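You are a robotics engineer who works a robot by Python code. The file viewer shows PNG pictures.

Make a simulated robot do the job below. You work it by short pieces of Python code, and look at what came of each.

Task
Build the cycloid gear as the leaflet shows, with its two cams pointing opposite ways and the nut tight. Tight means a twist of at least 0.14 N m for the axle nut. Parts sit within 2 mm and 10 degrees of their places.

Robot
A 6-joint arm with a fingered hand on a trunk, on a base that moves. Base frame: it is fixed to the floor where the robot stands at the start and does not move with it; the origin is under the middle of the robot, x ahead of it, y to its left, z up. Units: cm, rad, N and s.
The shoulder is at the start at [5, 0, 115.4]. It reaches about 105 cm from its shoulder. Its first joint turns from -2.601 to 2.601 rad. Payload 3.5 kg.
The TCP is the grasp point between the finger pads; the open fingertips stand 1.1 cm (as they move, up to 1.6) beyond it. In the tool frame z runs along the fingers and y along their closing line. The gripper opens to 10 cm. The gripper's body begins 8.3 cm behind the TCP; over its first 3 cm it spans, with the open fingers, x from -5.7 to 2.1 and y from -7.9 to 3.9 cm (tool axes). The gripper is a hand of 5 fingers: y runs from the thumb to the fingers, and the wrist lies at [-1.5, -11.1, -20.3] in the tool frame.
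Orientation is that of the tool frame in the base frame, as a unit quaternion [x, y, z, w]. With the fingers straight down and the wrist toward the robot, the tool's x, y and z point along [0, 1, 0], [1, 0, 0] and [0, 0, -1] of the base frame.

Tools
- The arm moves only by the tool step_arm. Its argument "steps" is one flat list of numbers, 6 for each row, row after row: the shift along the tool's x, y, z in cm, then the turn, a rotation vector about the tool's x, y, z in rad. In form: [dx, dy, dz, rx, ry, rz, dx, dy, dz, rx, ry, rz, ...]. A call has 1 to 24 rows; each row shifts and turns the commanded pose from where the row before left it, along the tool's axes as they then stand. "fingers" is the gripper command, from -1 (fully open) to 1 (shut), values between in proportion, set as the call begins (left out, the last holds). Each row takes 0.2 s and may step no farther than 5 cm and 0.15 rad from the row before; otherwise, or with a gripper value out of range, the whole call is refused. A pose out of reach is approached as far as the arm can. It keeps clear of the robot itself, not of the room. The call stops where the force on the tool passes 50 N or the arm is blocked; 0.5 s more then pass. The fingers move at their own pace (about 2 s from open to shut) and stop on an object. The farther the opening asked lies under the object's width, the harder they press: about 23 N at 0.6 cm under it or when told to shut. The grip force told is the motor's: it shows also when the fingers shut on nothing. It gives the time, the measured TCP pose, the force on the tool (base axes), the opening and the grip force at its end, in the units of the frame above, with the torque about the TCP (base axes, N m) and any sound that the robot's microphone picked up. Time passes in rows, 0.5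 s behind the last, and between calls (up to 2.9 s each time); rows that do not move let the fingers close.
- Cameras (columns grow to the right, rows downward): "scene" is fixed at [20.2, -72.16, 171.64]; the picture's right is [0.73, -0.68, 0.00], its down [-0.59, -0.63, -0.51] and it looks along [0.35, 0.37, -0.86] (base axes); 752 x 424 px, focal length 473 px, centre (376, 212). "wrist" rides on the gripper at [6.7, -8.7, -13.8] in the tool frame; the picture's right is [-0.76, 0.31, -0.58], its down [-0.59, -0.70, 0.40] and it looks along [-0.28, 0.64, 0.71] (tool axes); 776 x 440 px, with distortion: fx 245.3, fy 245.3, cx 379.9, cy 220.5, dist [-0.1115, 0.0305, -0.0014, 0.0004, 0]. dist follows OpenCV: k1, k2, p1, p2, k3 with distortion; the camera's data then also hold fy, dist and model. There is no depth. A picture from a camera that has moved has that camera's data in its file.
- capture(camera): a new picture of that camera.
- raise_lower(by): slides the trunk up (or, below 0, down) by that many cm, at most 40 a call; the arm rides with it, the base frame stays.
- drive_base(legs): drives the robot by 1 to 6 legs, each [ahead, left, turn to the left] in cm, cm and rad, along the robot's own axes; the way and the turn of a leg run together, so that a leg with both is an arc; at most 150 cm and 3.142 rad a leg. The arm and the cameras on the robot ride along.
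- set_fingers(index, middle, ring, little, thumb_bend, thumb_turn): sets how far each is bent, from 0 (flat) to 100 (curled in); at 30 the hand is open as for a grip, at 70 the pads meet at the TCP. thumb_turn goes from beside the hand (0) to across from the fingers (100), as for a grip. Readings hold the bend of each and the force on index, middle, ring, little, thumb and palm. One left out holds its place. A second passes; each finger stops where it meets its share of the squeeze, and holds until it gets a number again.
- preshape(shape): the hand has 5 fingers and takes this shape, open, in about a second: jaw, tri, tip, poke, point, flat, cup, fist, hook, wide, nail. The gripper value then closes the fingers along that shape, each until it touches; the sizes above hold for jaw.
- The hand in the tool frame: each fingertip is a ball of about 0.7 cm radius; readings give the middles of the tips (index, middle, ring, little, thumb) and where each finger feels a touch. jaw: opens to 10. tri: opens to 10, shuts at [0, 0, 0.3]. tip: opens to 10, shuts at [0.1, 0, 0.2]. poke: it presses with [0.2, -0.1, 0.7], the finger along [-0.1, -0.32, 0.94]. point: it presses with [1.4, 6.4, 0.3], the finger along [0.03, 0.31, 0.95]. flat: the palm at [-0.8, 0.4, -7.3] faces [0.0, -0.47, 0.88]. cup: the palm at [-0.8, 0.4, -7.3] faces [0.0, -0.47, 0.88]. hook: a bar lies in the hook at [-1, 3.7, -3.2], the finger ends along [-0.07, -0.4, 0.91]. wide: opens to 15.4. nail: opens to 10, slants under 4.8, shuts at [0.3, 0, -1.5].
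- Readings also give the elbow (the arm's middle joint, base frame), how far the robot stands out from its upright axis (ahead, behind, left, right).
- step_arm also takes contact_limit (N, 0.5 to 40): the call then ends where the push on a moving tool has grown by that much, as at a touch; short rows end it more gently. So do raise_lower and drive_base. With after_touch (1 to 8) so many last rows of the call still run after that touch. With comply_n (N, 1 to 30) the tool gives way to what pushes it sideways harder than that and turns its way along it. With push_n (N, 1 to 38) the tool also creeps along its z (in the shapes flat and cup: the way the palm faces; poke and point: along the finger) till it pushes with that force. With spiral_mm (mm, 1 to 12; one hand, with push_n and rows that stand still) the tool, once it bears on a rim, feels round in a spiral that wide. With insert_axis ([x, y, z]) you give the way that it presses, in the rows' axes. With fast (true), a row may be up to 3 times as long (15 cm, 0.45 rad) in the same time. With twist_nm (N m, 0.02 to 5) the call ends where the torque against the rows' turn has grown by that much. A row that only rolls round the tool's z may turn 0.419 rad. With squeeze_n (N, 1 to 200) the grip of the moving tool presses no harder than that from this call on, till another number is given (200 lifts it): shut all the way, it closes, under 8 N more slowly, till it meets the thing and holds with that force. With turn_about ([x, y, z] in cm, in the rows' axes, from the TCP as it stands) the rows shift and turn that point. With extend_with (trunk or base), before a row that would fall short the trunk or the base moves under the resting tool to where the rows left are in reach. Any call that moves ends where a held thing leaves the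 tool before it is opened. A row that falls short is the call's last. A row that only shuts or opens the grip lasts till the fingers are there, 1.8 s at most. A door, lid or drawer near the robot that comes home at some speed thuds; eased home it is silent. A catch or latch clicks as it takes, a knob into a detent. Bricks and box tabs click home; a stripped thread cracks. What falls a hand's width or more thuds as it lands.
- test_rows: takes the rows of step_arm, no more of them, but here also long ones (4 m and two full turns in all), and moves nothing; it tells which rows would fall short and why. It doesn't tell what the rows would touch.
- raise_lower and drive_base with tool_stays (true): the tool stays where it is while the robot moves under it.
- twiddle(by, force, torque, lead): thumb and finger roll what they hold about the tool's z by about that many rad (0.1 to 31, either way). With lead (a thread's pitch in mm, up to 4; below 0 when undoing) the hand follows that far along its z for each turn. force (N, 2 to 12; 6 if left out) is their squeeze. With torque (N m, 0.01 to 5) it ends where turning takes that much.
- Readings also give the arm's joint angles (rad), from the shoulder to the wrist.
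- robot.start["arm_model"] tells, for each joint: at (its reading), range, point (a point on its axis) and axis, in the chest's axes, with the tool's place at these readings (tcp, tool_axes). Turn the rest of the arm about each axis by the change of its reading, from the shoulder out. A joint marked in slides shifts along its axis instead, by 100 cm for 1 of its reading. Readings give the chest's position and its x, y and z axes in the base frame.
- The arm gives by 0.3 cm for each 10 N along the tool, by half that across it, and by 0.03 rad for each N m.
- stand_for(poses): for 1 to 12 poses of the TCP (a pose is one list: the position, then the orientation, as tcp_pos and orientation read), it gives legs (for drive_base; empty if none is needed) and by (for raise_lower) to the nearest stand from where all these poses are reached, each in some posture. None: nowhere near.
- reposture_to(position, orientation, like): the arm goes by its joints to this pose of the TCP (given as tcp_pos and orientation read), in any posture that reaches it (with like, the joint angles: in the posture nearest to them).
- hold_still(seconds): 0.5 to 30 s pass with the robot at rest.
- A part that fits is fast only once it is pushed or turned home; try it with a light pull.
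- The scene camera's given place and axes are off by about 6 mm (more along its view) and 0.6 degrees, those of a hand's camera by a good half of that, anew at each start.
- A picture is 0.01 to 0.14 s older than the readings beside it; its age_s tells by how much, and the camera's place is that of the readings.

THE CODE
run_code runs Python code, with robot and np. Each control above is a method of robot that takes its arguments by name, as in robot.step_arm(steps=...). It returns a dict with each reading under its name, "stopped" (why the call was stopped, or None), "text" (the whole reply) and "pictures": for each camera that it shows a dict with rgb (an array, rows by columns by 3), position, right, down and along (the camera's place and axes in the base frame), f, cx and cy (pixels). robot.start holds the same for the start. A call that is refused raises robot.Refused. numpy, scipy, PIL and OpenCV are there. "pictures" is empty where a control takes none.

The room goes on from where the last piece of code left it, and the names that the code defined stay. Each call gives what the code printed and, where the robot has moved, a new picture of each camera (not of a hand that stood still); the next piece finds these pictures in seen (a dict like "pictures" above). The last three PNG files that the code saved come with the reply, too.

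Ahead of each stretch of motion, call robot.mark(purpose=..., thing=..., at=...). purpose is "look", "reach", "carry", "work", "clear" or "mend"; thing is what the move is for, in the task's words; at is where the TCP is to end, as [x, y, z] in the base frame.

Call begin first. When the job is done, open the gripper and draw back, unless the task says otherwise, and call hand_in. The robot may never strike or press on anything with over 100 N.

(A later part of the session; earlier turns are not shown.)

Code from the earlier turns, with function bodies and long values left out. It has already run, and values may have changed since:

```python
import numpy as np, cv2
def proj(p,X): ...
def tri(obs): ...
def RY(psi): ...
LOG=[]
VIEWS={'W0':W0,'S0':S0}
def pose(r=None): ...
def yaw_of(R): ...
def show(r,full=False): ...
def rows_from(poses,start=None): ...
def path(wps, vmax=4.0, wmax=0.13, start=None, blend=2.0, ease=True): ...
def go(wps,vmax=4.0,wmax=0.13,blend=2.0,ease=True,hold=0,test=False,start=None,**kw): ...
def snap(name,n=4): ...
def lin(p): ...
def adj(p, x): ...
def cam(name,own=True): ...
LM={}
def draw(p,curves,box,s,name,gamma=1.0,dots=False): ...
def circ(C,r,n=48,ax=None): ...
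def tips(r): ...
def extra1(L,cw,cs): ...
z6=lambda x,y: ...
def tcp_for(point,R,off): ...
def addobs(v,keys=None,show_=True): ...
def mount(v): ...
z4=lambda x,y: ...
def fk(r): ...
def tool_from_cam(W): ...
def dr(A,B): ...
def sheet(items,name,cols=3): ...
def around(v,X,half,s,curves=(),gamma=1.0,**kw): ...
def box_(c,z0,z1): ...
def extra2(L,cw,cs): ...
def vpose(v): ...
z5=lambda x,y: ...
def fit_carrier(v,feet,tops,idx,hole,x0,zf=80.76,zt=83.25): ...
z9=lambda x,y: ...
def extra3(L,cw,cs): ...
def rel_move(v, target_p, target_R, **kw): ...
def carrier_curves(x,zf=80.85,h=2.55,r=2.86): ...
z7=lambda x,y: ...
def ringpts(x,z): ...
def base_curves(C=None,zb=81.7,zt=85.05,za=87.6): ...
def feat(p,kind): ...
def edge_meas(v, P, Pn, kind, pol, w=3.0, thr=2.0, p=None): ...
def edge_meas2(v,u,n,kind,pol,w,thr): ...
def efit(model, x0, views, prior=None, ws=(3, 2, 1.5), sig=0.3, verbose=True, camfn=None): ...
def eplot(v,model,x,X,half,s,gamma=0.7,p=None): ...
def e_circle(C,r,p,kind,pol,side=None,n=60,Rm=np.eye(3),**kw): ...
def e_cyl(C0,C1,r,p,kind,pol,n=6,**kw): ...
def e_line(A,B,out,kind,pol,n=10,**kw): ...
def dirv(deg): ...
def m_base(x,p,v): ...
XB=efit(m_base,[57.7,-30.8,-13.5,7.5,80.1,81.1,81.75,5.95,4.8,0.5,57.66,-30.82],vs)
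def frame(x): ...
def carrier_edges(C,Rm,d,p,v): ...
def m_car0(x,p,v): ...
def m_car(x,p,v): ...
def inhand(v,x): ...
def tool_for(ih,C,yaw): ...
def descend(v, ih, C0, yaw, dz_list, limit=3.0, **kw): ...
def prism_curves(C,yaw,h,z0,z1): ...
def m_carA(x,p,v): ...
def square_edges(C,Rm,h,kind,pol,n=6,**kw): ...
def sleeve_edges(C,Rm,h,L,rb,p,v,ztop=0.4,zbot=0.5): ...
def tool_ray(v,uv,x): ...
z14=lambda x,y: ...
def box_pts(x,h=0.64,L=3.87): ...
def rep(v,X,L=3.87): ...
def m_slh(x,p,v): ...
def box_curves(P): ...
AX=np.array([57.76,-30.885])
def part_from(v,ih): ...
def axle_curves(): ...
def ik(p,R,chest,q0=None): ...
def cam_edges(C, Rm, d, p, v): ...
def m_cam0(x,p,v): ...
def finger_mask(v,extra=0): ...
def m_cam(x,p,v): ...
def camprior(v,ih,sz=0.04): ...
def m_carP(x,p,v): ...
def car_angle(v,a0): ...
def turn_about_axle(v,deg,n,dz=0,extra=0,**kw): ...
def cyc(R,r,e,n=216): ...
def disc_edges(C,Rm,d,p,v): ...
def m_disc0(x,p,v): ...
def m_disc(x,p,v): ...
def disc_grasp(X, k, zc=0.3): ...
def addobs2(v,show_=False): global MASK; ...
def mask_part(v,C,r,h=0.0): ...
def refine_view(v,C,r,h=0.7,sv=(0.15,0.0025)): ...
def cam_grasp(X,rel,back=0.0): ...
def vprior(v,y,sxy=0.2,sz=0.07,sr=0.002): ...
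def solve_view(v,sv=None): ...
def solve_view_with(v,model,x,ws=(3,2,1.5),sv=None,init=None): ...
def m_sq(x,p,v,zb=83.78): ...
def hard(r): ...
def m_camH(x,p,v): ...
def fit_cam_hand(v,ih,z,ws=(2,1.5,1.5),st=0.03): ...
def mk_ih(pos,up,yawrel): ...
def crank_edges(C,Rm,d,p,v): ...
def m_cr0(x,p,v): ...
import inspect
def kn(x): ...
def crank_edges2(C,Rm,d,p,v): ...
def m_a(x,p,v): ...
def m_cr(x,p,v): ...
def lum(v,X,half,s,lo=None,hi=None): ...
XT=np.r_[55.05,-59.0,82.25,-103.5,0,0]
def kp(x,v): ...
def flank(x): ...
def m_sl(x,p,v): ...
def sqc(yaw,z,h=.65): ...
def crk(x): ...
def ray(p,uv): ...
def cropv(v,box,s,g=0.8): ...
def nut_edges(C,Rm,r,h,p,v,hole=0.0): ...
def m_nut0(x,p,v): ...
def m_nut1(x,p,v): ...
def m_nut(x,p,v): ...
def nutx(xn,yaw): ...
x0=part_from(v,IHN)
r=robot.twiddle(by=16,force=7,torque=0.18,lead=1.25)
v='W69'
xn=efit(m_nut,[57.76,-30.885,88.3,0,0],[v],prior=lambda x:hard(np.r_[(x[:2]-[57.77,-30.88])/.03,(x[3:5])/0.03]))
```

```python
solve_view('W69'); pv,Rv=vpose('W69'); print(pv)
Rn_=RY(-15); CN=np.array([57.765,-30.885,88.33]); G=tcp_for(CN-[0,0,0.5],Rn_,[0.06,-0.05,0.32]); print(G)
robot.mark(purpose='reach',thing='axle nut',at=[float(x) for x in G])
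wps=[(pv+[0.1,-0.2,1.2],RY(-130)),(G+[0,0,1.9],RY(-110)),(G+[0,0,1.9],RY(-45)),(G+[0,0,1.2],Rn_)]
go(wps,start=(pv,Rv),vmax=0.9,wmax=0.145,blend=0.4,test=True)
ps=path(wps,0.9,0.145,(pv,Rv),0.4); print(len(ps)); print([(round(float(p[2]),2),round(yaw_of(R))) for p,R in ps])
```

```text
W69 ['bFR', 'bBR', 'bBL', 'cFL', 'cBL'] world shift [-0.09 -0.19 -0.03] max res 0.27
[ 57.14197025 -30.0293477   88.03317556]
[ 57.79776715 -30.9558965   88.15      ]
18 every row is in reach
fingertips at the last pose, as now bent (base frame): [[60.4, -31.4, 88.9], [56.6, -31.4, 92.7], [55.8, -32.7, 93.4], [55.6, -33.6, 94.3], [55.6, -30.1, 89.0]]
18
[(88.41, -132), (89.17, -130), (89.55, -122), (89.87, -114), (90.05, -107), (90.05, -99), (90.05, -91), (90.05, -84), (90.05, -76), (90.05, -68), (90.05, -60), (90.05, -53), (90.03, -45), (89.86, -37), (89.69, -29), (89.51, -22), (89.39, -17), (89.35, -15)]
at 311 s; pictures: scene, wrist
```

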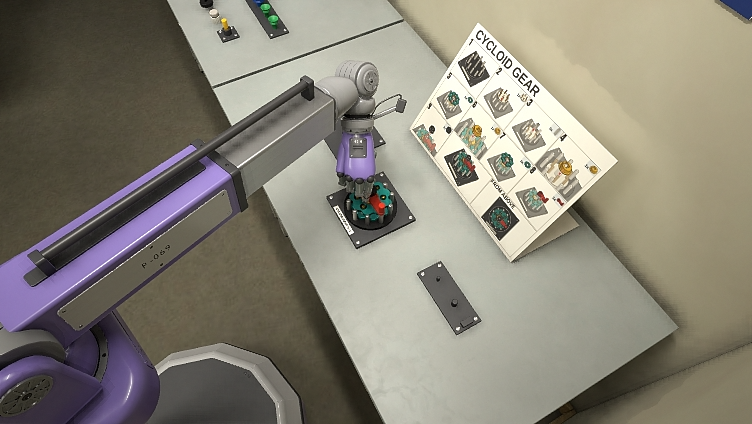

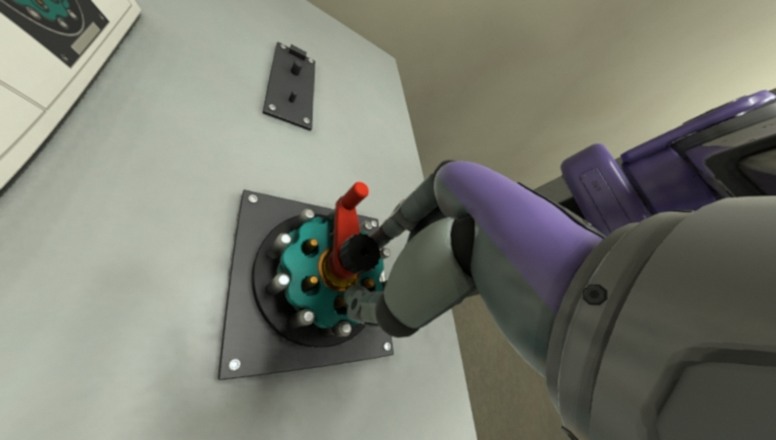

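```python
r=go(wps,start=(pv,Rv),vmax=0.9,wmax=0.145,blend=0.4,fingers=0.2)
snap('70'); v='W70'; finger_mask(v); addobs2(v); solve_view(v); solve_view_with(v,m_base,XB); print(vpose(v)[0], yaw_of(vpose(v)[1]))
xn=efit(m_nut,[57.76,-30.885,88.3,0,0],[v],prior=lambda x:hard(np.r_[(x[:2]-[57.77,-30.88])/.03,(x[3:5])/0.03]))
sheet([eplot(v,m_nut,xn,CN-[0,0,1],50,8,gamma=.55),around('S70',CN-[0,0,1],25,16,crk([AX[0],AX[1],86.6,-105,0,0])[3:],gamma=.6)],'g.png',2)
```

```text
t 315.2 tcp [ 58.09 -30.83  89.33] yaw -14.79 z-axis [ 0.0016  0.0012 -1.    ] F [-0.3, 0.6, -0.8] M [-0.01, 0.03, 0.03] open 3.25 grip 0.1 ff [0.0, 0.0, 0.0, 0.1, 0.0, 0.0] STOP: None
    joints allow a turn about the tool's z of [2.094, -2.618]
W70 ['bFL', 'bFR', 'bBL', 'dFR', 'dBR', 'cFL', 'cBL'] world shift [-0.16  0.04 -0.06] max res 0.25
W70 world shift [-0.14  0.05 -0.07]
[ 57.90221526 -30.88152442  89.26161167] -14.780404237734112
x [ 57.786 -30.892  88.469  -0.01    0.005] 
sd [0.018 0.023 0.04  0.016 0.018] n 448 med px 0.01
at 317 s; pictures: scene, wrist, g.png
```

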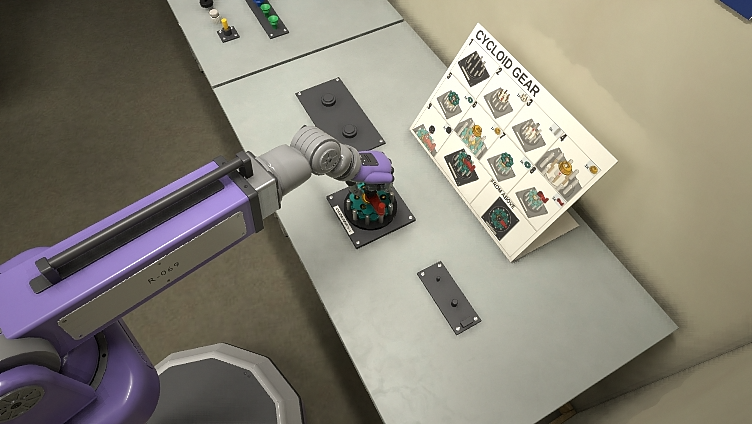

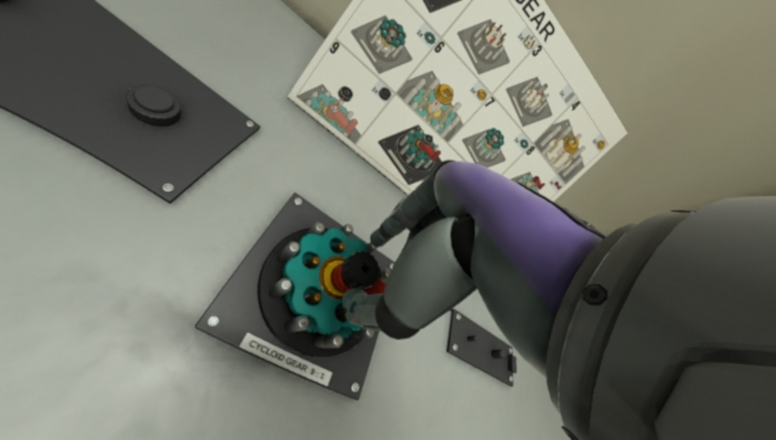

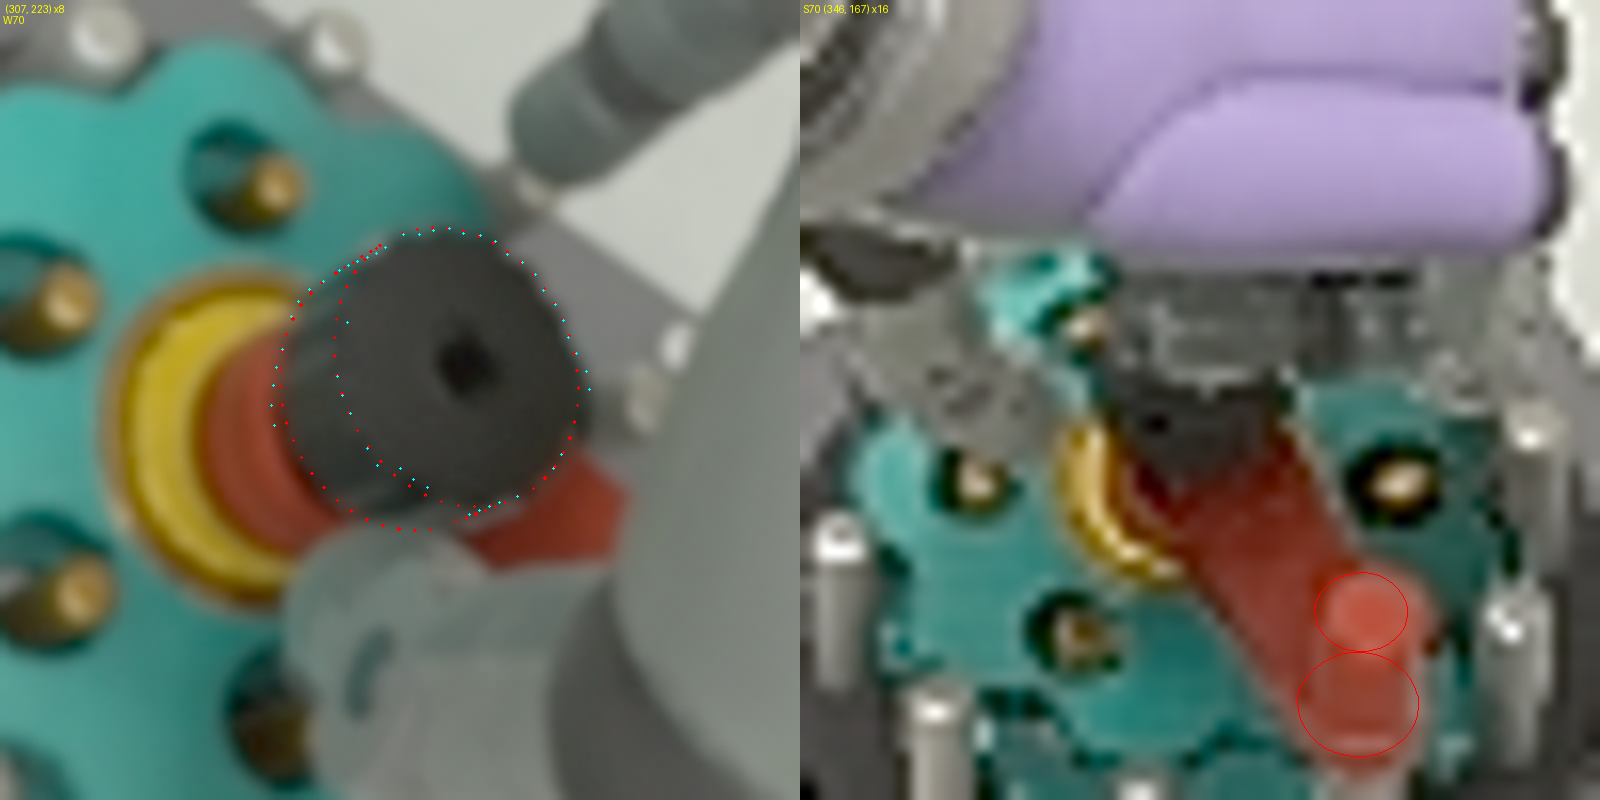

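```python
pv,Rv=vpose('W70'); CN=np.array([57.78,-30.89,88.45]); G=tcp_for(CN-[0,0,0.5],Rn_,[0.07,-0.05,0.32]); print(G)
r=go([(G,Rn_)],start=(pv,Rv),vmax=0.45,contact_limit=3)
if r['stopped'] is None:
    r=show(robot.step_arm(steps=[0]*30,fingers=0.8,squeeze_n=17),True)
snap('71'); v='W71'; finger_mask(v); addobs2(v); solve_view(v); solve_view_with(v,m_base,XB); print(vpose(v)[0], yaw_of(vpose(v)[1]))
xn=efit(m_nut,[57.76,-30.885,88.4,0,0],[v],prior=lambda x:hard(np.r_[(x[:2]-[57.77,-30.88])/.03,(x[3:5])/0.03])); pv,Rv=vpose(v); print('nut in tool',Rv.T@(xn[:3]-pv))
sheet([eplot(v,m_nut,xn,CN-[0,0,1],50,8,gamma=.55),around('S71',CN-[0,0,1],25,16,crk([AX[0],AX[1],86.6,-105,0,0])[3:],gamma=.6)],'g.png',2)
```

```text
[ 57.81017896 -30.97055576  88.27      ]
t 320.3 tcp [ 58.08 -31.    88.34] yaw -14.86 z-axis [-0.0048 -0.0037 -1.    ] F [0.3, 0.3, -0.2] M [-0.01, 0.01, 0.03] open 3.25 grip 0.1 ff [0.1, 0.1, 0.1, 0.1, 0.0, 0.1] STOP: None
    joints allow a turn about the tool's z of [2.094, -2.618]
time_s: 322.2
tcp_pos: [58.04, -31.06, 88.33]
orientation: [0.794, 0.608, -0.003, 0.001]
wrist_force: [0.4, -4.2, -0.1]
mean force: [0.48, -1.71, 0.1]
moment: [-0.04, -0.05, -0.1]
opening: 2.65
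finger_force: 17.2
shape: tip
bend: [62.0, 100.0, 100.0, 100.0, 59.0, 100.0]
finger forces: [14.8, 0.0, 0.0, 0.1, 13.4, 0.0]
fingertips: [[0.25, 1.74, 0.43], [-0.83, -1.61, -4.58], [-2.26, -1.99, -5.31], [-3.17, -1.76, -6.22], [0.08, -1.91, 0.25]]
touch: [[0.27, 1.29, 0.42], -, -, -, [0.03, -1.41, 0.24]]
joint angles: [-0.01, 1.436, 0.0, 0.023, -0.229, -0.824, 0.375]
elbow: [37.16, -29.6, 110.14]
joints allow a turn about the tool's z of: [2.094, -2.618]
trunk travel left (down, up): [-64.9, 6.1]
robot x, y, heading: [-8.01, -30.04, -0.0]
stands out: [70.1, 33.3, 31.0, 31.0]
chest position: [-7.76, -29.9, 115.35]
chest axes: [[1.0, 0.0, -0.0007], [0.0, 1.0, -0.0003], [0.0007, 0.0003, 1.0]]
W71 ['bFL', 'bFR', 'bBL', 'dFR', 'dBR', 'cFL', 'cBL'] world shift [-0.13 -0.01  0.01] max res 0.16
W71 world shift [-0.11  0.01  0.01]
[ 57.85916549 -31.06206538  88.29219287] -15.079969766176767
x [ 57.784 -30.886  88.456  -0.03    0.01 ] 
sd [0.021 0.023 0.039 0.015 0.018] n 432 med px 0.01
nut in tool [ 0.14934757 -0.11856494 -0.1637087 ]
at 322 s; pictures: scene, wrist, g.png
```

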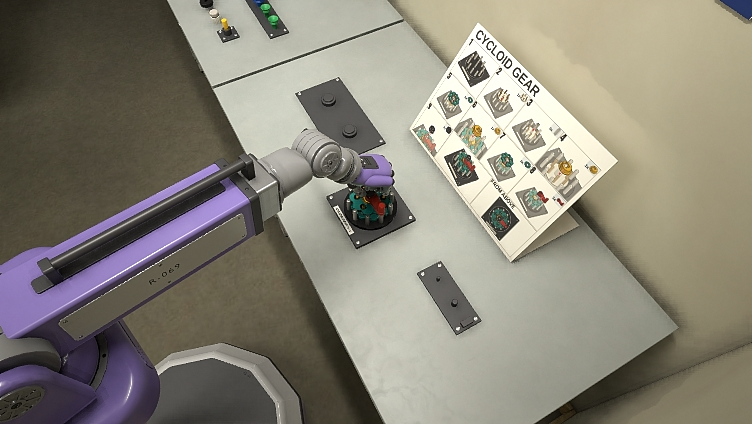

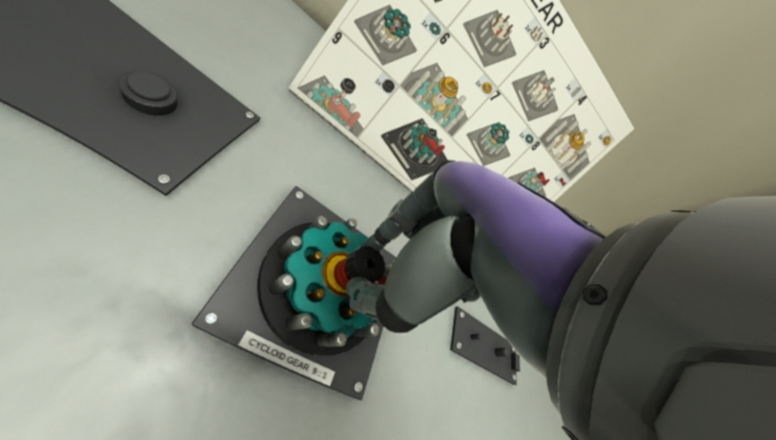

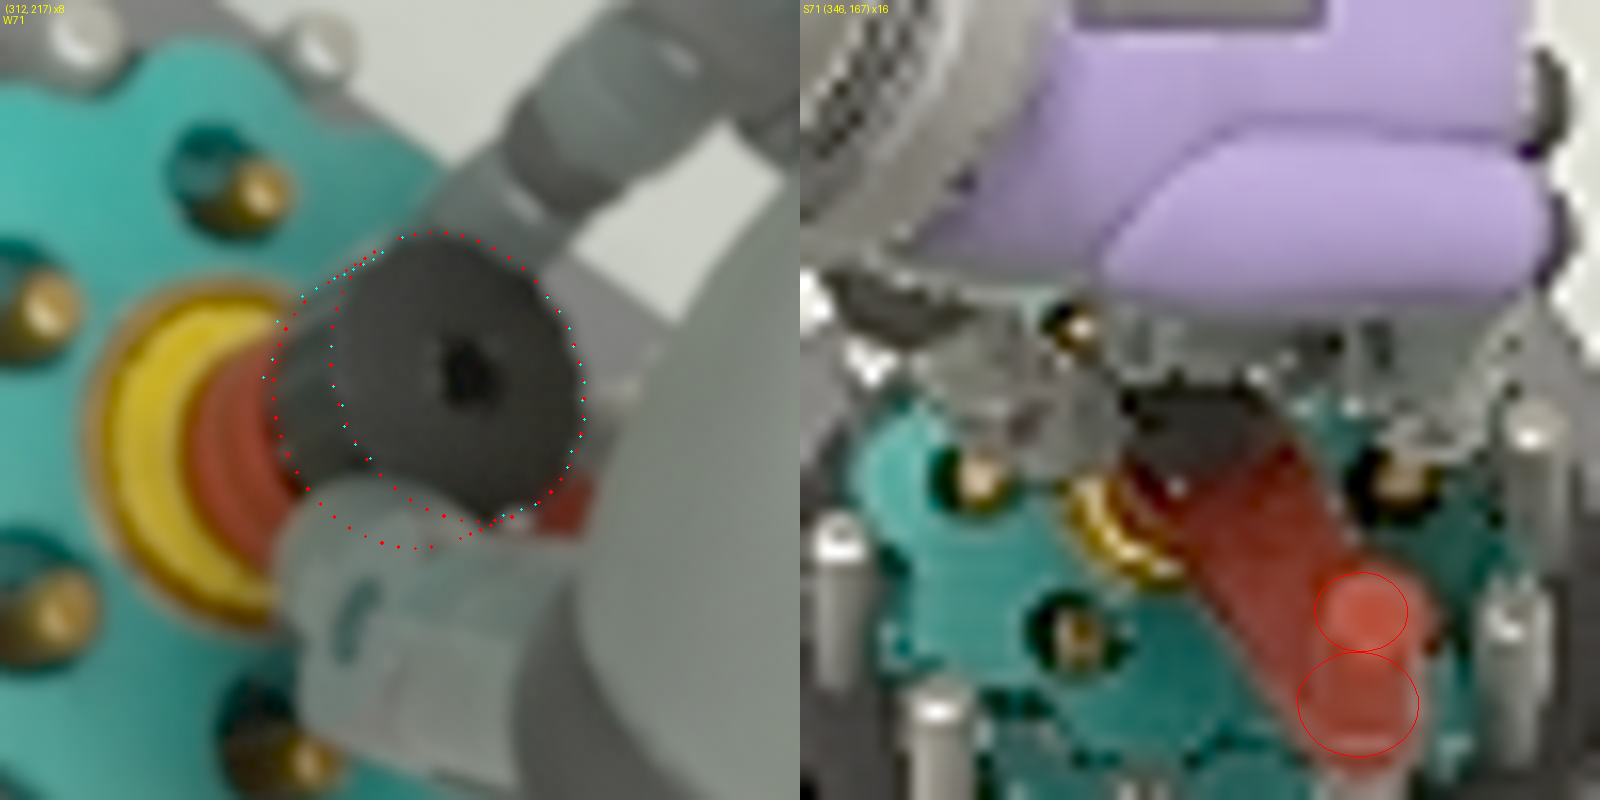

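```python
robot.mark(purpose='work',thing='axle nut',at=[57.85,-31.0,88.3])
r=show(robot.step_arm(steps=[0,0,0,0,0,0.018]*24,twist_nm=0.24,turn_about=[0.08,-0.08,0]),True)
```

```text
time_s: 325.7
tcp_pos: [57.96, -30.96, 88.31]
orientation: [0.848, 0.531, 0.001, 0.002]
wrist_force: [1.2, 0.1, 0.1]
moment: [0.03, -0.03, 0.27]
opening: 2.52
finger_force: 17.0
shape: tip
bend: [63.0, 100.0, 100.0, 100.0, 59.0, 100.0]
finger forces: [17.1, 0.0, 0.1, 0.1, 15.7, 0.0]
fingertips: [[-0.04, 1.6, 0.34], [-0.78, -1.61, -4.98], [-2.3, -1.91, -5.4], [-3.16, -1.66, -6.39], [-0.04, -2.01, 0.2]]
touch: [[0.08, 1.27, 0.27], -, -, -, [0.11, -1.49, 0.19]]
joint angles: [-0.051, 1.436, 0.0, 0.026, -0.387, -0.887, 0.665]
elbow: [37.34, -28.12, 110.33]
joints allow a turn about the tool's z of: [1.92, -2.967]
trunk travel left (down, up): [-64.9, 6.1]
robot x, y, heading: [-8.01, -30.04, -0.0]
stands out: [70.2, 33.3, 31.0, 31.0]
chest position: [-7.75, -29.86, 115.35]
chest axes: [[1.0, 0.0, -0.0008], [0.0, 1.0, -0.0007], [0.0008, 0.0007, 1.0]]
stopped in row 12: the torque grew by the amount asked; the commanded pose is now the measured one
at 326 s; pictures: scene, wrist
```

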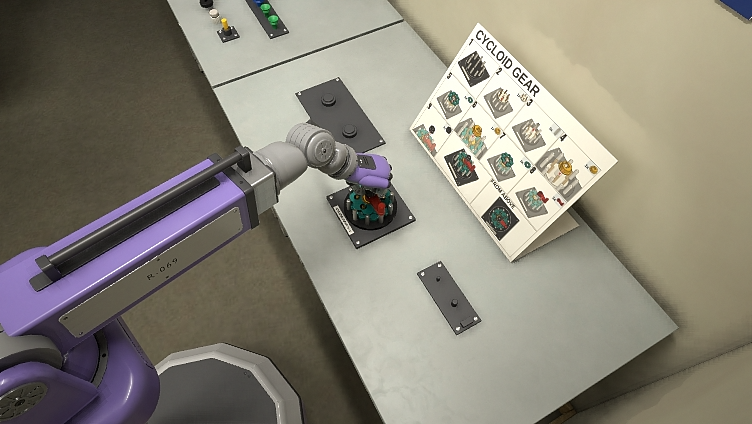

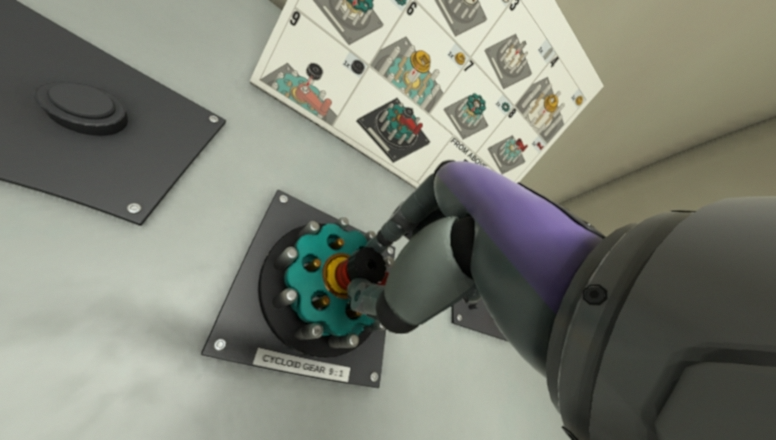

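```python
snap('72')
p,R=pose()
robot.mark(purpose='clear',thing='axle nut',at=[float(p[0]),float(p[1]),float(p[2]+6)])
ps=[(p,R)]*3+[(p+[0,0,z],R) for z in (0.4,1.3,2.6,4.2,5.4,6.0)]
r=show(robot.step_arm(steps=rows_from(ps,(p,R)),fingers=0.0))
print(r['text'][-200:])
snap('73',6); v='W73'; finger_mask(v); addobs2(v); solve_view(v); solve_view_with(v,m_base,XB); print(vpose(v)[0])
xn=efit(m_nut,[57.76,-30.885,88.4,0,0],[v],prior=lambda x:hard(np.r_[(x[:2]-[57.77,-30.88])/.03,(x[3:5])/0.03]))
sheet([around(v,CN-[0,0,3],70,6,gamma=.6),around('S73',CN-[0,0,3],35,12,crk([AX[0],AX[1],86.6,-103.6,0,0])[3:],gamma=.6)],'g.png',2)
```

```text
t 329.0 tcp [ 57.95 -30.94  94.35] yaw -26.15 z-axis [ 0.0021 -0.0034 -1.    ] F [0.5, 0.1, 0.1] M [-0.05, 0.0, 0.03] open 5.1 grip 0.2 ff [0.1, 0.0, 0.1, 0.0, 0.0, 0.0] STOP: None
    joints allow a turn about the tool's z of [1.745, -2.618]
t x, y, heading: [-8.01, -30.04, -0.0]
stands out: [70.5, 33.3, 31.0, 31.0]
chest position: [-7.77, -29.86, 115.35]
chest axes: [[1.0, 0.0001, -0.0006], [-0.0001, 1.0, -0.0007], [0.0006, 0.0007, 1.0]]
W73 ['bFL', 'bFR', 'bBR', 'bBL', 'dFR', 'dBR'] world shift [0.04 0.09 0.02] max res 0.17
W73 world shift [ 0.1   0.09 -0.06]
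[ 57.89660639 -30.91859909  94.24523756]
x [ 57.758 -30.89   88.49    0.039  -0.019] 
sd [0.016 0.024 0.053 0.021 0.02 ] n 456 med px 0.02
at 329 s; pictures: scene, wrist, g.png
```

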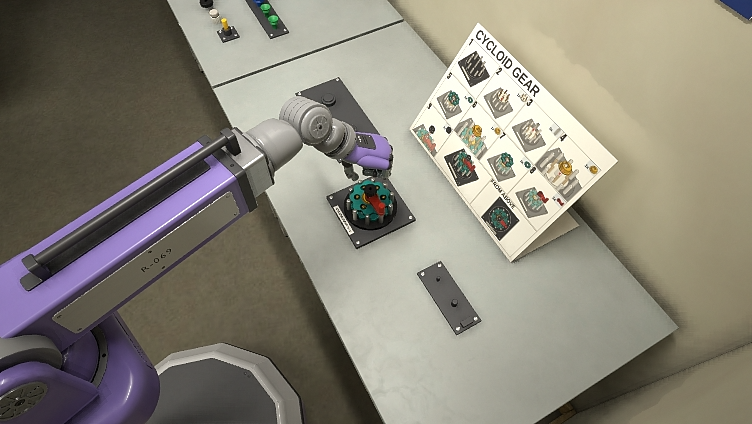

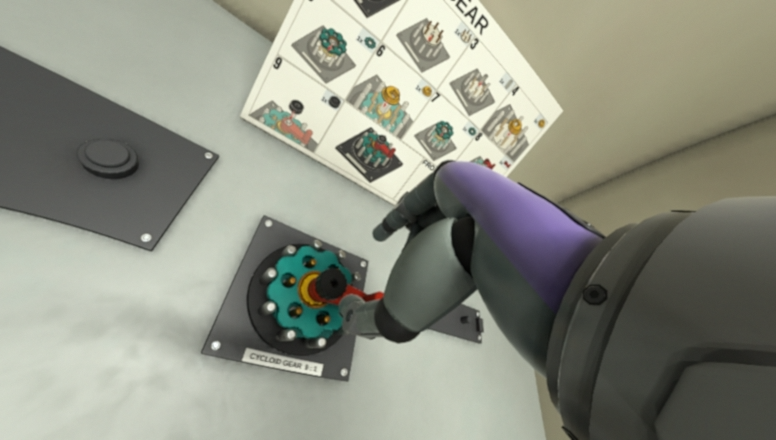

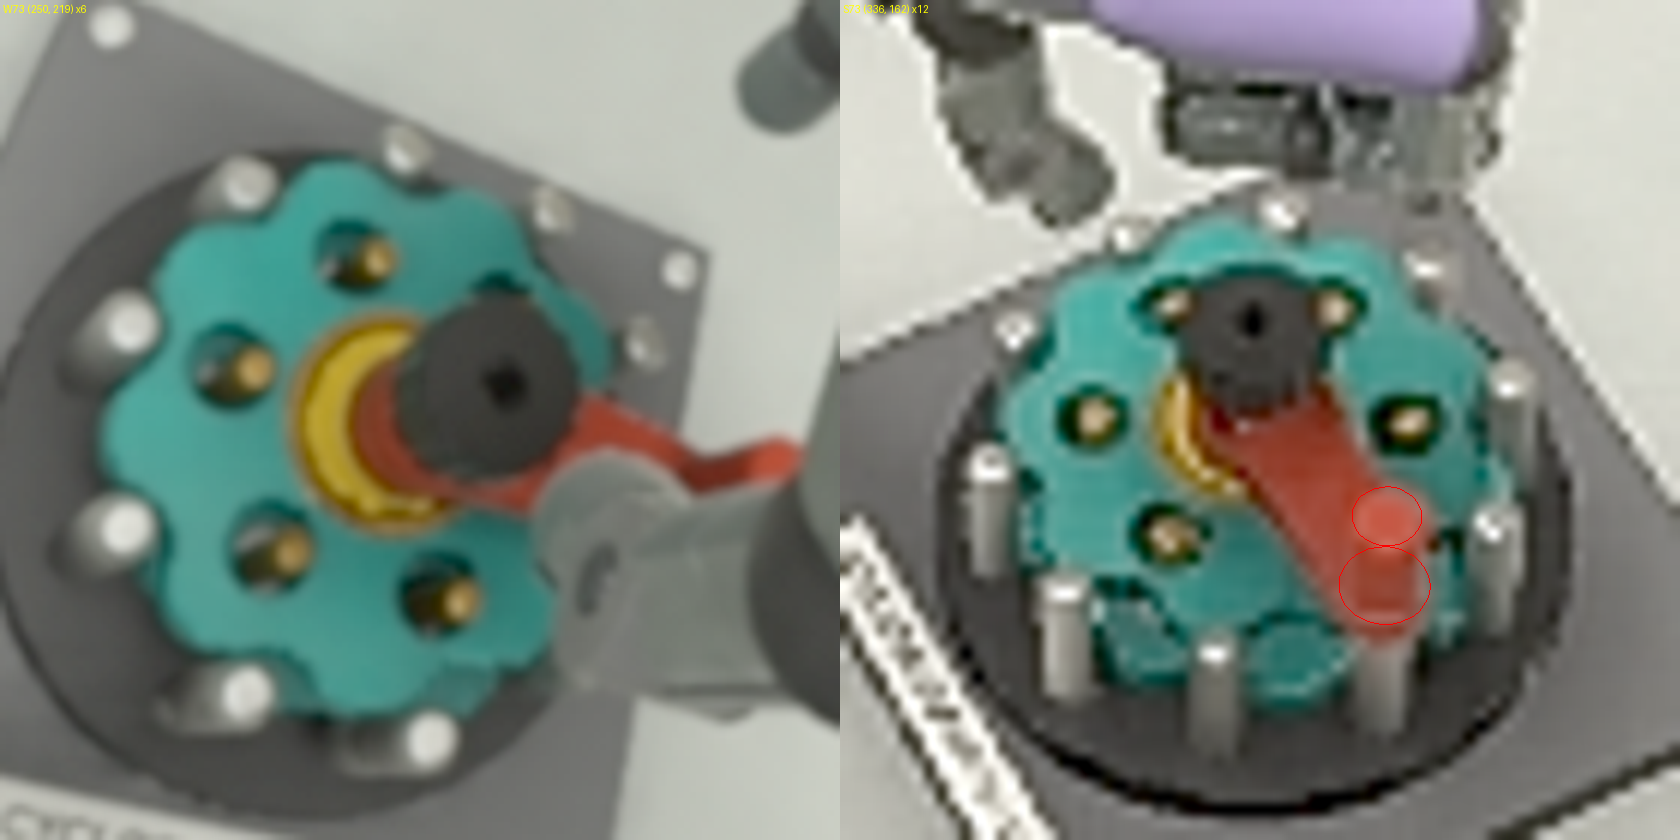

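```python
def m_top(x,p,v):
    C,Rm=frame([x[0],x[1],x[2],x[3],0,0]); return square_edges(C,Rm,x[4],'red',1,n=7,thr=5)
xs=efit(m_top,[AX[0],AX[1],86.7,-15,.64],['W59','W60','S60','S61'],prior=lambda x:hard(np.r_[(x[:2]-AX[:2])/0.03]))
def m_all(x,p,v): return nut_edges(*frame([x[0],x[1],x[2],0,0,0]),1.315,1.05,p,v)
xn=efit(m_all,[57.76,-30.885,88.45],['W69','W70','W71','W73','S73'])
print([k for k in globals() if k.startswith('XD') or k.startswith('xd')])
def m_knob(x,p,v):
    C,Rm=frame([AX[0],AX[1],x[0],x[1],0,0]); K=C+Rm@[4.8,0,0]
    return [e_circle(K+[0,0,2.3],.62,p,'red',-1,'far',n=24,thr=5),e_cyl(K+[0,0,1.2],K+[0,0,2.1],.62,p,'red',-1,n=8,thr=5)]
xk=efit(m_knob,[86.65,-104],['W69','S73','S61'])
def m_knob0(x,p,v):
    C,Rm=frame([XT[0],XT[1],x[0],x[1],0,0]); K=C+Rm@[4.8,0,0]
    return [e_circle(K+[0,0,2.3],.62,p,'red',-1,'far',n=24,thr=5),e_cyl(K+[0,0,1.2],K+[0,0,2.1],.62,p,'red',-1,n=8,thr=5)]
xk0=efit(m_knob0,[82.25,-103.5],['W17','W18','S52'])
xnt=efit(m_all,[75.1,-70.15,81.65],['W23','W24','W25','S60']) if False else None
sheet([eplot('W69',m_knob,xk,np.array([57,-33,87]),70,6),cropv('W52',(150,15,290,125),6)],'g.png',2)
```

```text
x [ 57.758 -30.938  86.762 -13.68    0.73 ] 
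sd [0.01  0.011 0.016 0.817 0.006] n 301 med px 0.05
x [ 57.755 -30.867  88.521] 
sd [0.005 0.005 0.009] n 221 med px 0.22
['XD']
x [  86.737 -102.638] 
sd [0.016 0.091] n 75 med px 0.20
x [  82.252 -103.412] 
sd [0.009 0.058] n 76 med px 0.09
at 329 s; pictures: g.png
```

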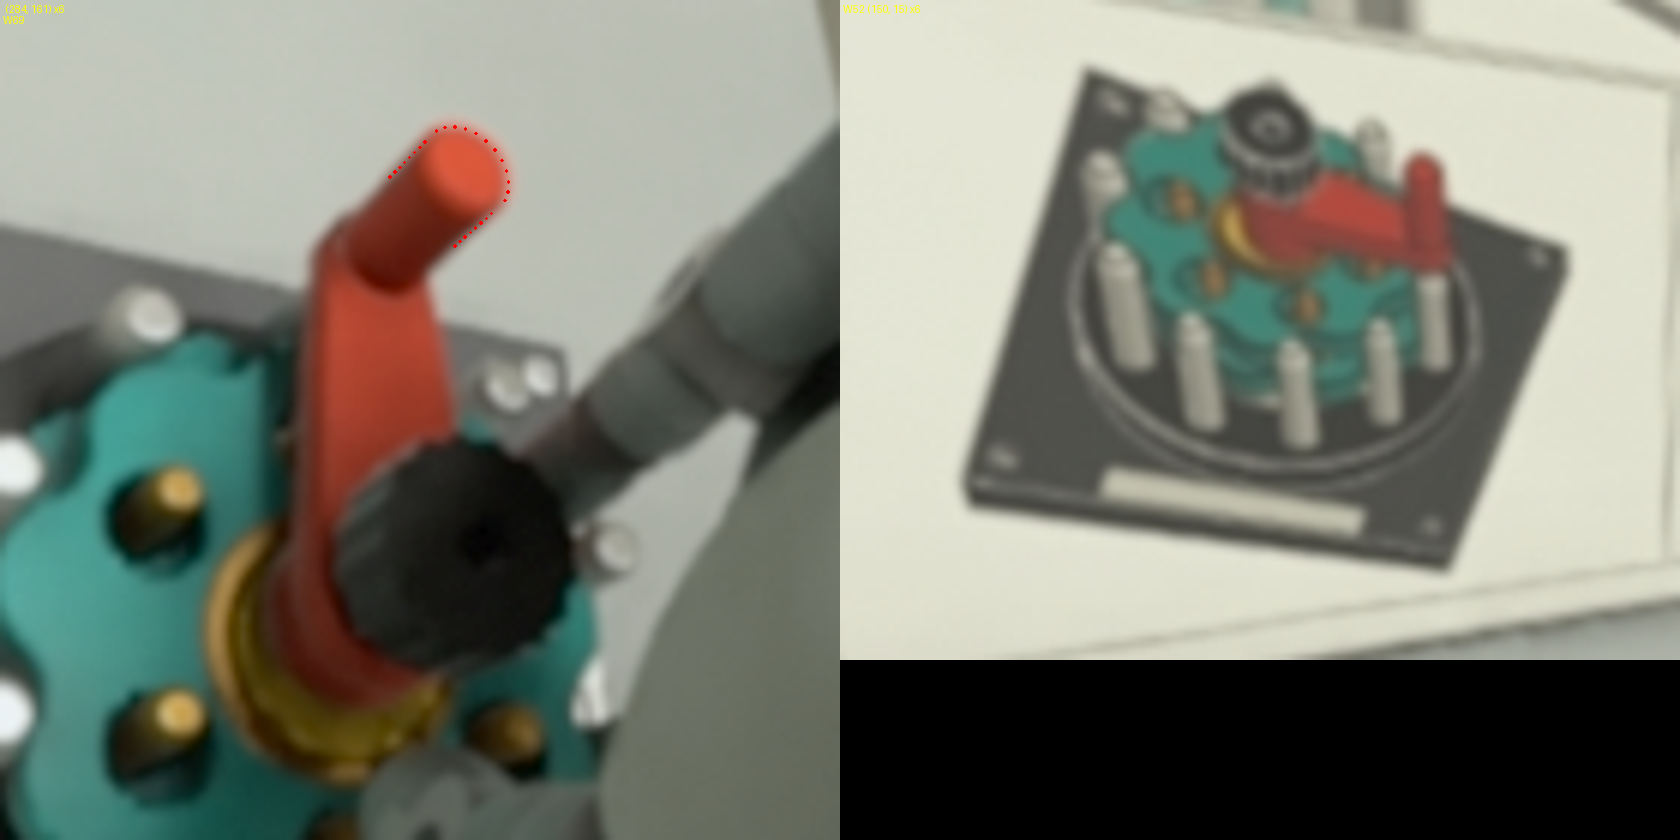

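```python
print({k:np.round(LM[k],2).tolist() for k in LM})
def hubc(C,yaw,specs):
    a=np.radians(np.arange(0,361,5.)); return [np.array(C)+np.c_[r*np.cos(a),r*np.sin(a),z+0*a] for r,z in specs]
C0=XT[:3]; C1=np.array([57.76,-30.89,86.74])
ims=[around('W54',C0-[0,0,1],30,14,gamma=.45),around('W69',C1-[0,0,1.2],30,14,gamma=.45),around('W51',C0-[0,0,.5],21,20,gamma=.5),around('W23',C0-[0,0,.5],21,20,gamma=.5)]
sheet(ims,'g.png',2)
```

```text
{'bFL': [52.86, -22.92, 81.17], 'bFR': [49.75, -35.72, 81.17], 'bBR': [62.57, -38.83, 81.17], 'bBL': [65.68, -26.02, 81.17], 'dFR': [61.84, -15.51, 80.74], 'dBR': [72.74, -18.15, 80.73], 'dBL': [78.42, 5.39, 80.74], 'cFL': [55.04, -50.15, 80.73], 'cBL': [59.11, -51.13, 80.74], 'cFR': [51.93, -62.98, 80.73], 'hole': [42.49, -51.94, 80.79], 'corner': [48.75, -36.38, 80.13], 'hole2': [41.66, -52.04, 80.79]}
at 329 s; pictures: g.png
```

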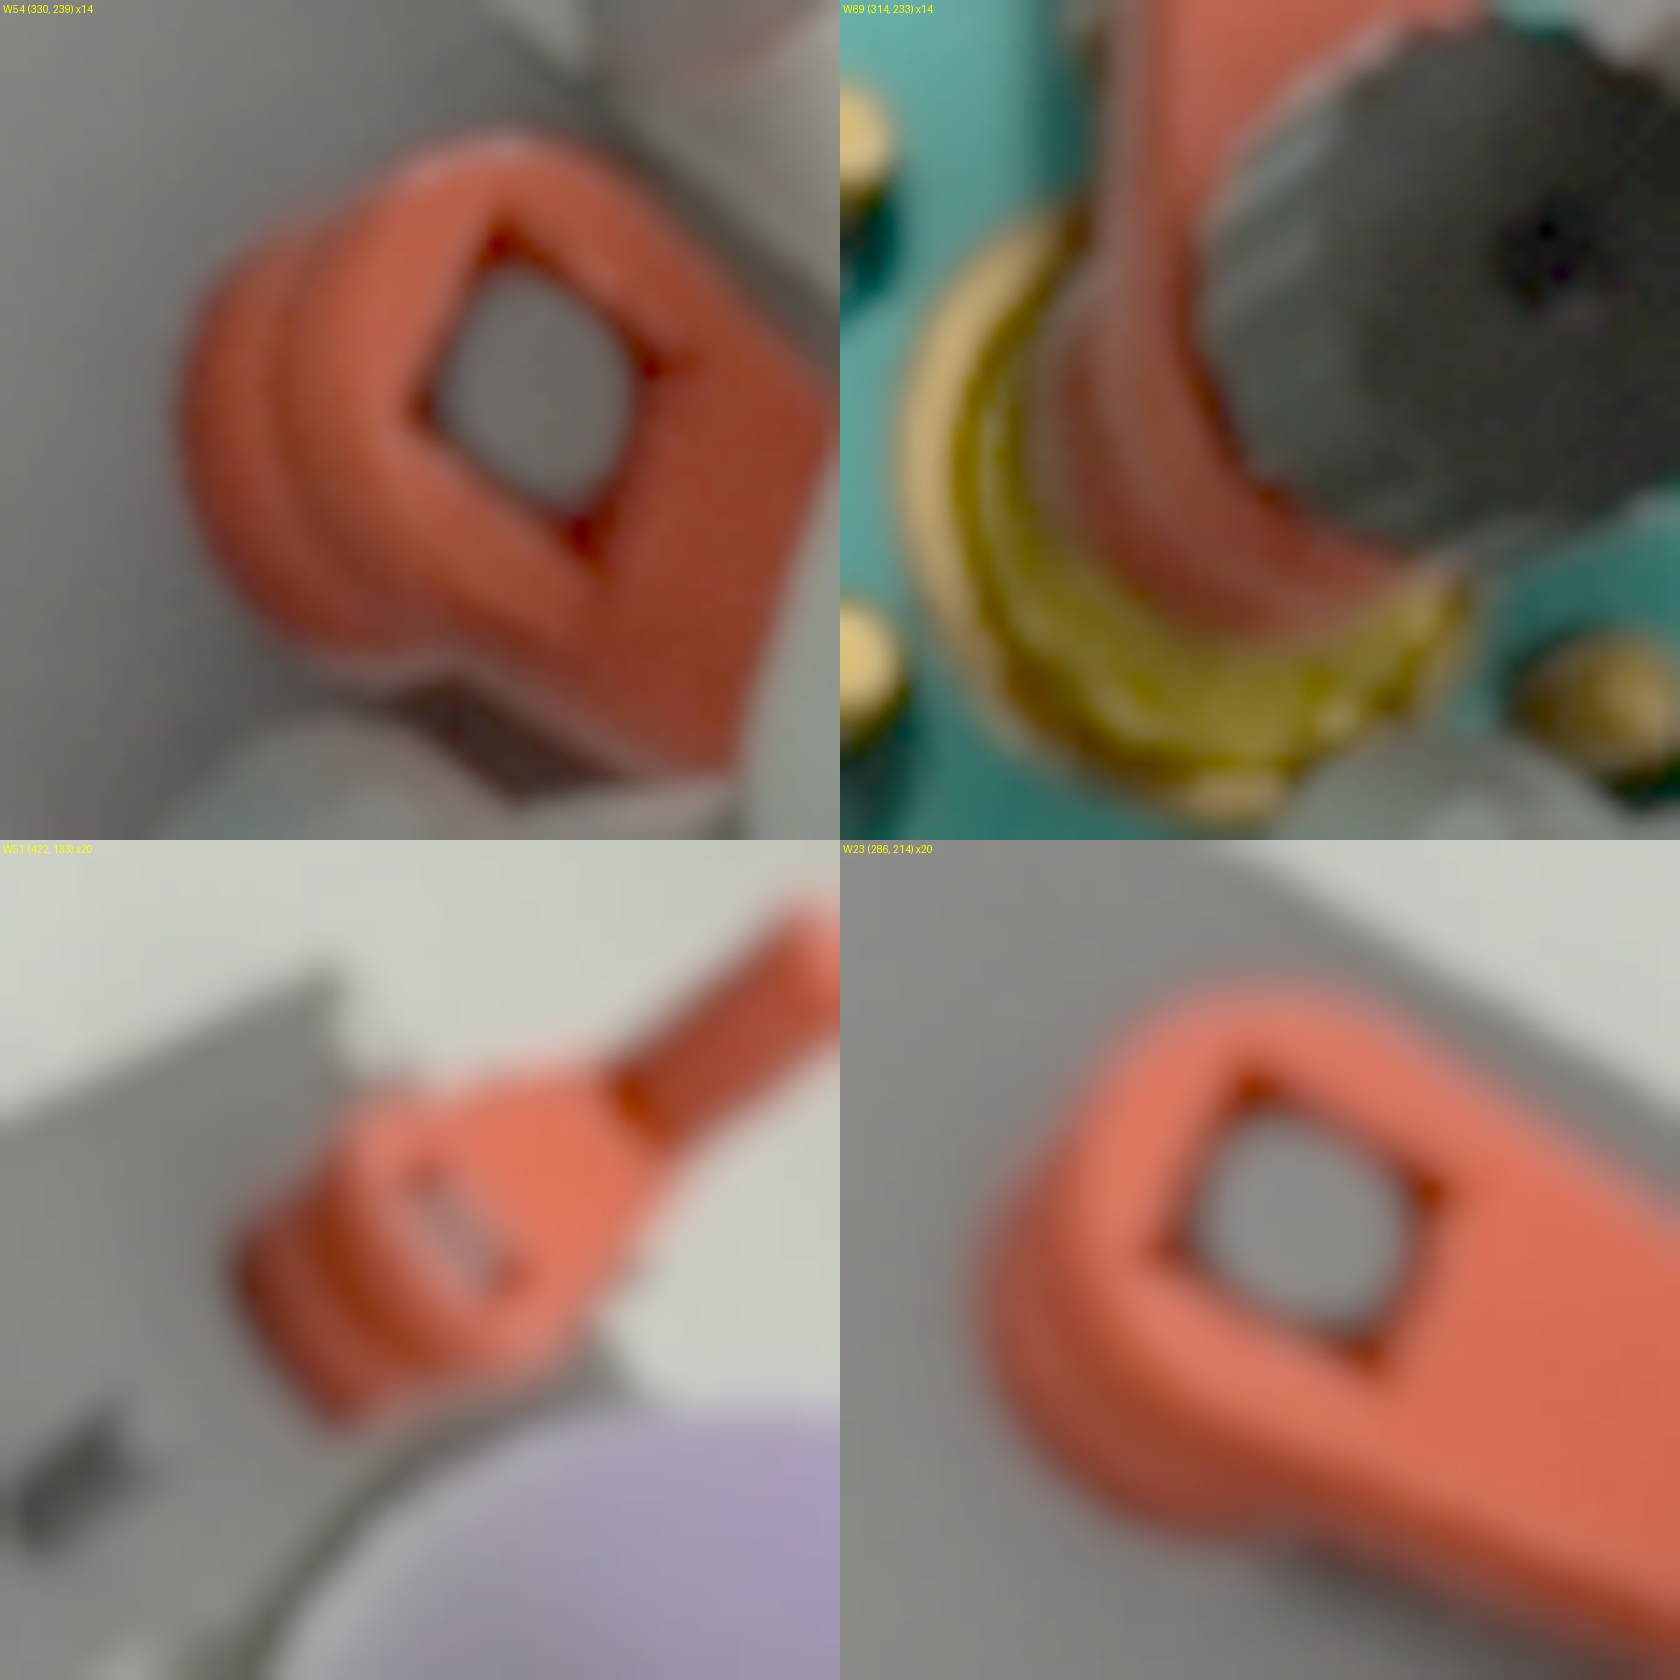

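```python
def m_h(x,p,v):
    C=np.array([x[0],x[1],x[2]]); n=72; a=np.arange(n)*360/n; Rm=frame([0,0,0,-103.5,0,0])[1]
    return [e_circle(C-[0,0,x[3]],x[4],p,'red',-1,'near',n=n,Rm=Rm,thr=5,keep=(a>60)&(a<300)),e_cyl(C-[0,0,x[3]-.1],C-[0,0,.75],x[4],p,'red',-1,n=6,thr=5),
            e_circle(C,1.25,p,'red',-1,'far',n=n,Rm=Rm,thr=5,keep=(a>88)&(a<272))]+square_edges(C,Rm,x[5],'red',1,n=5,thr=5)
xh=efit(m_h,[55.05,-59,82.25,1.5,1.2,.66],['W51','W52','W50','W44','W23','W53','W54','W24'])
# leaflet step 9, closest views
P9=[]
S_=cam('S73'); 
X9=None
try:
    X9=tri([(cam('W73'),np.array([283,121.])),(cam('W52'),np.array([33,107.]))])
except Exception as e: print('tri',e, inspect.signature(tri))
print(X9)
```

```text
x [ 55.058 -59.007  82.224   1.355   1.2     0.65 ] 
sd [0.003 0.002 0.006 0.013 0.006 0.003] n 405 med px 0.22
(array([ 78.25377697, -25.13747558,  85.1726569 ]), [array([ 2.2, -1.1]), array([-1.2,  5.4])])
at 329 s; pictures: none, as the robot has not moved
```

```python
X9=X9[0]; c=[]
for v in VIEWS:
    if v[0]!='W': continue
    p=cam(v); u=proj(p,X9); d=np.linalg.norm(np.array(p['position'])-X9); ca=(X9-p['position'])@p['along']/d
    if 5<u[0]<770 and 5<u[1]<435 and ca>0.3: c.append((round(float(d),1),v,u.round().tolist()))
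c.sort(); print(c[:14])
sheet([around(v,X9,40,7,gamma=1.2) for d,v,u in c[:9]],'g.png',3)
sheet([eplot(v,m_h,xh,C0-[0,0,.6],22,10,gamma=.6) for v in ['W51','W52','W50','W44','W23','W53','W54','W24']],'h.png',4)
```

```text
[(22.4, 'W44', [62.0, 38.0]), (23.7, 'W49', [15.0, 115.0]), (24.2, 'W52', [32.0, 112.0]), (25.2, 'W45', [94.0, 104.0]), (25.5, 'W43', [100.0, 115.0]), (27.0, 'W68', [184.0, 67.0]), (27.1, 'W14', [260.0, 39.0]), (27.1, 'W67', [184.0, 69.0]), (27.2, 'W66', [185.0, 72.0]), (27.5, 'W15', [265.0, 44.0]), (29.5, 'W34', [520.0, 277.0]), (29.6, 'W35', [519.0, 275.0]), (30.5, 'W13', [248.0, 88.0]), (30.6, 'W29', [341.0, 68.0])]
at 329 s; pictures: g.png, h.png
```

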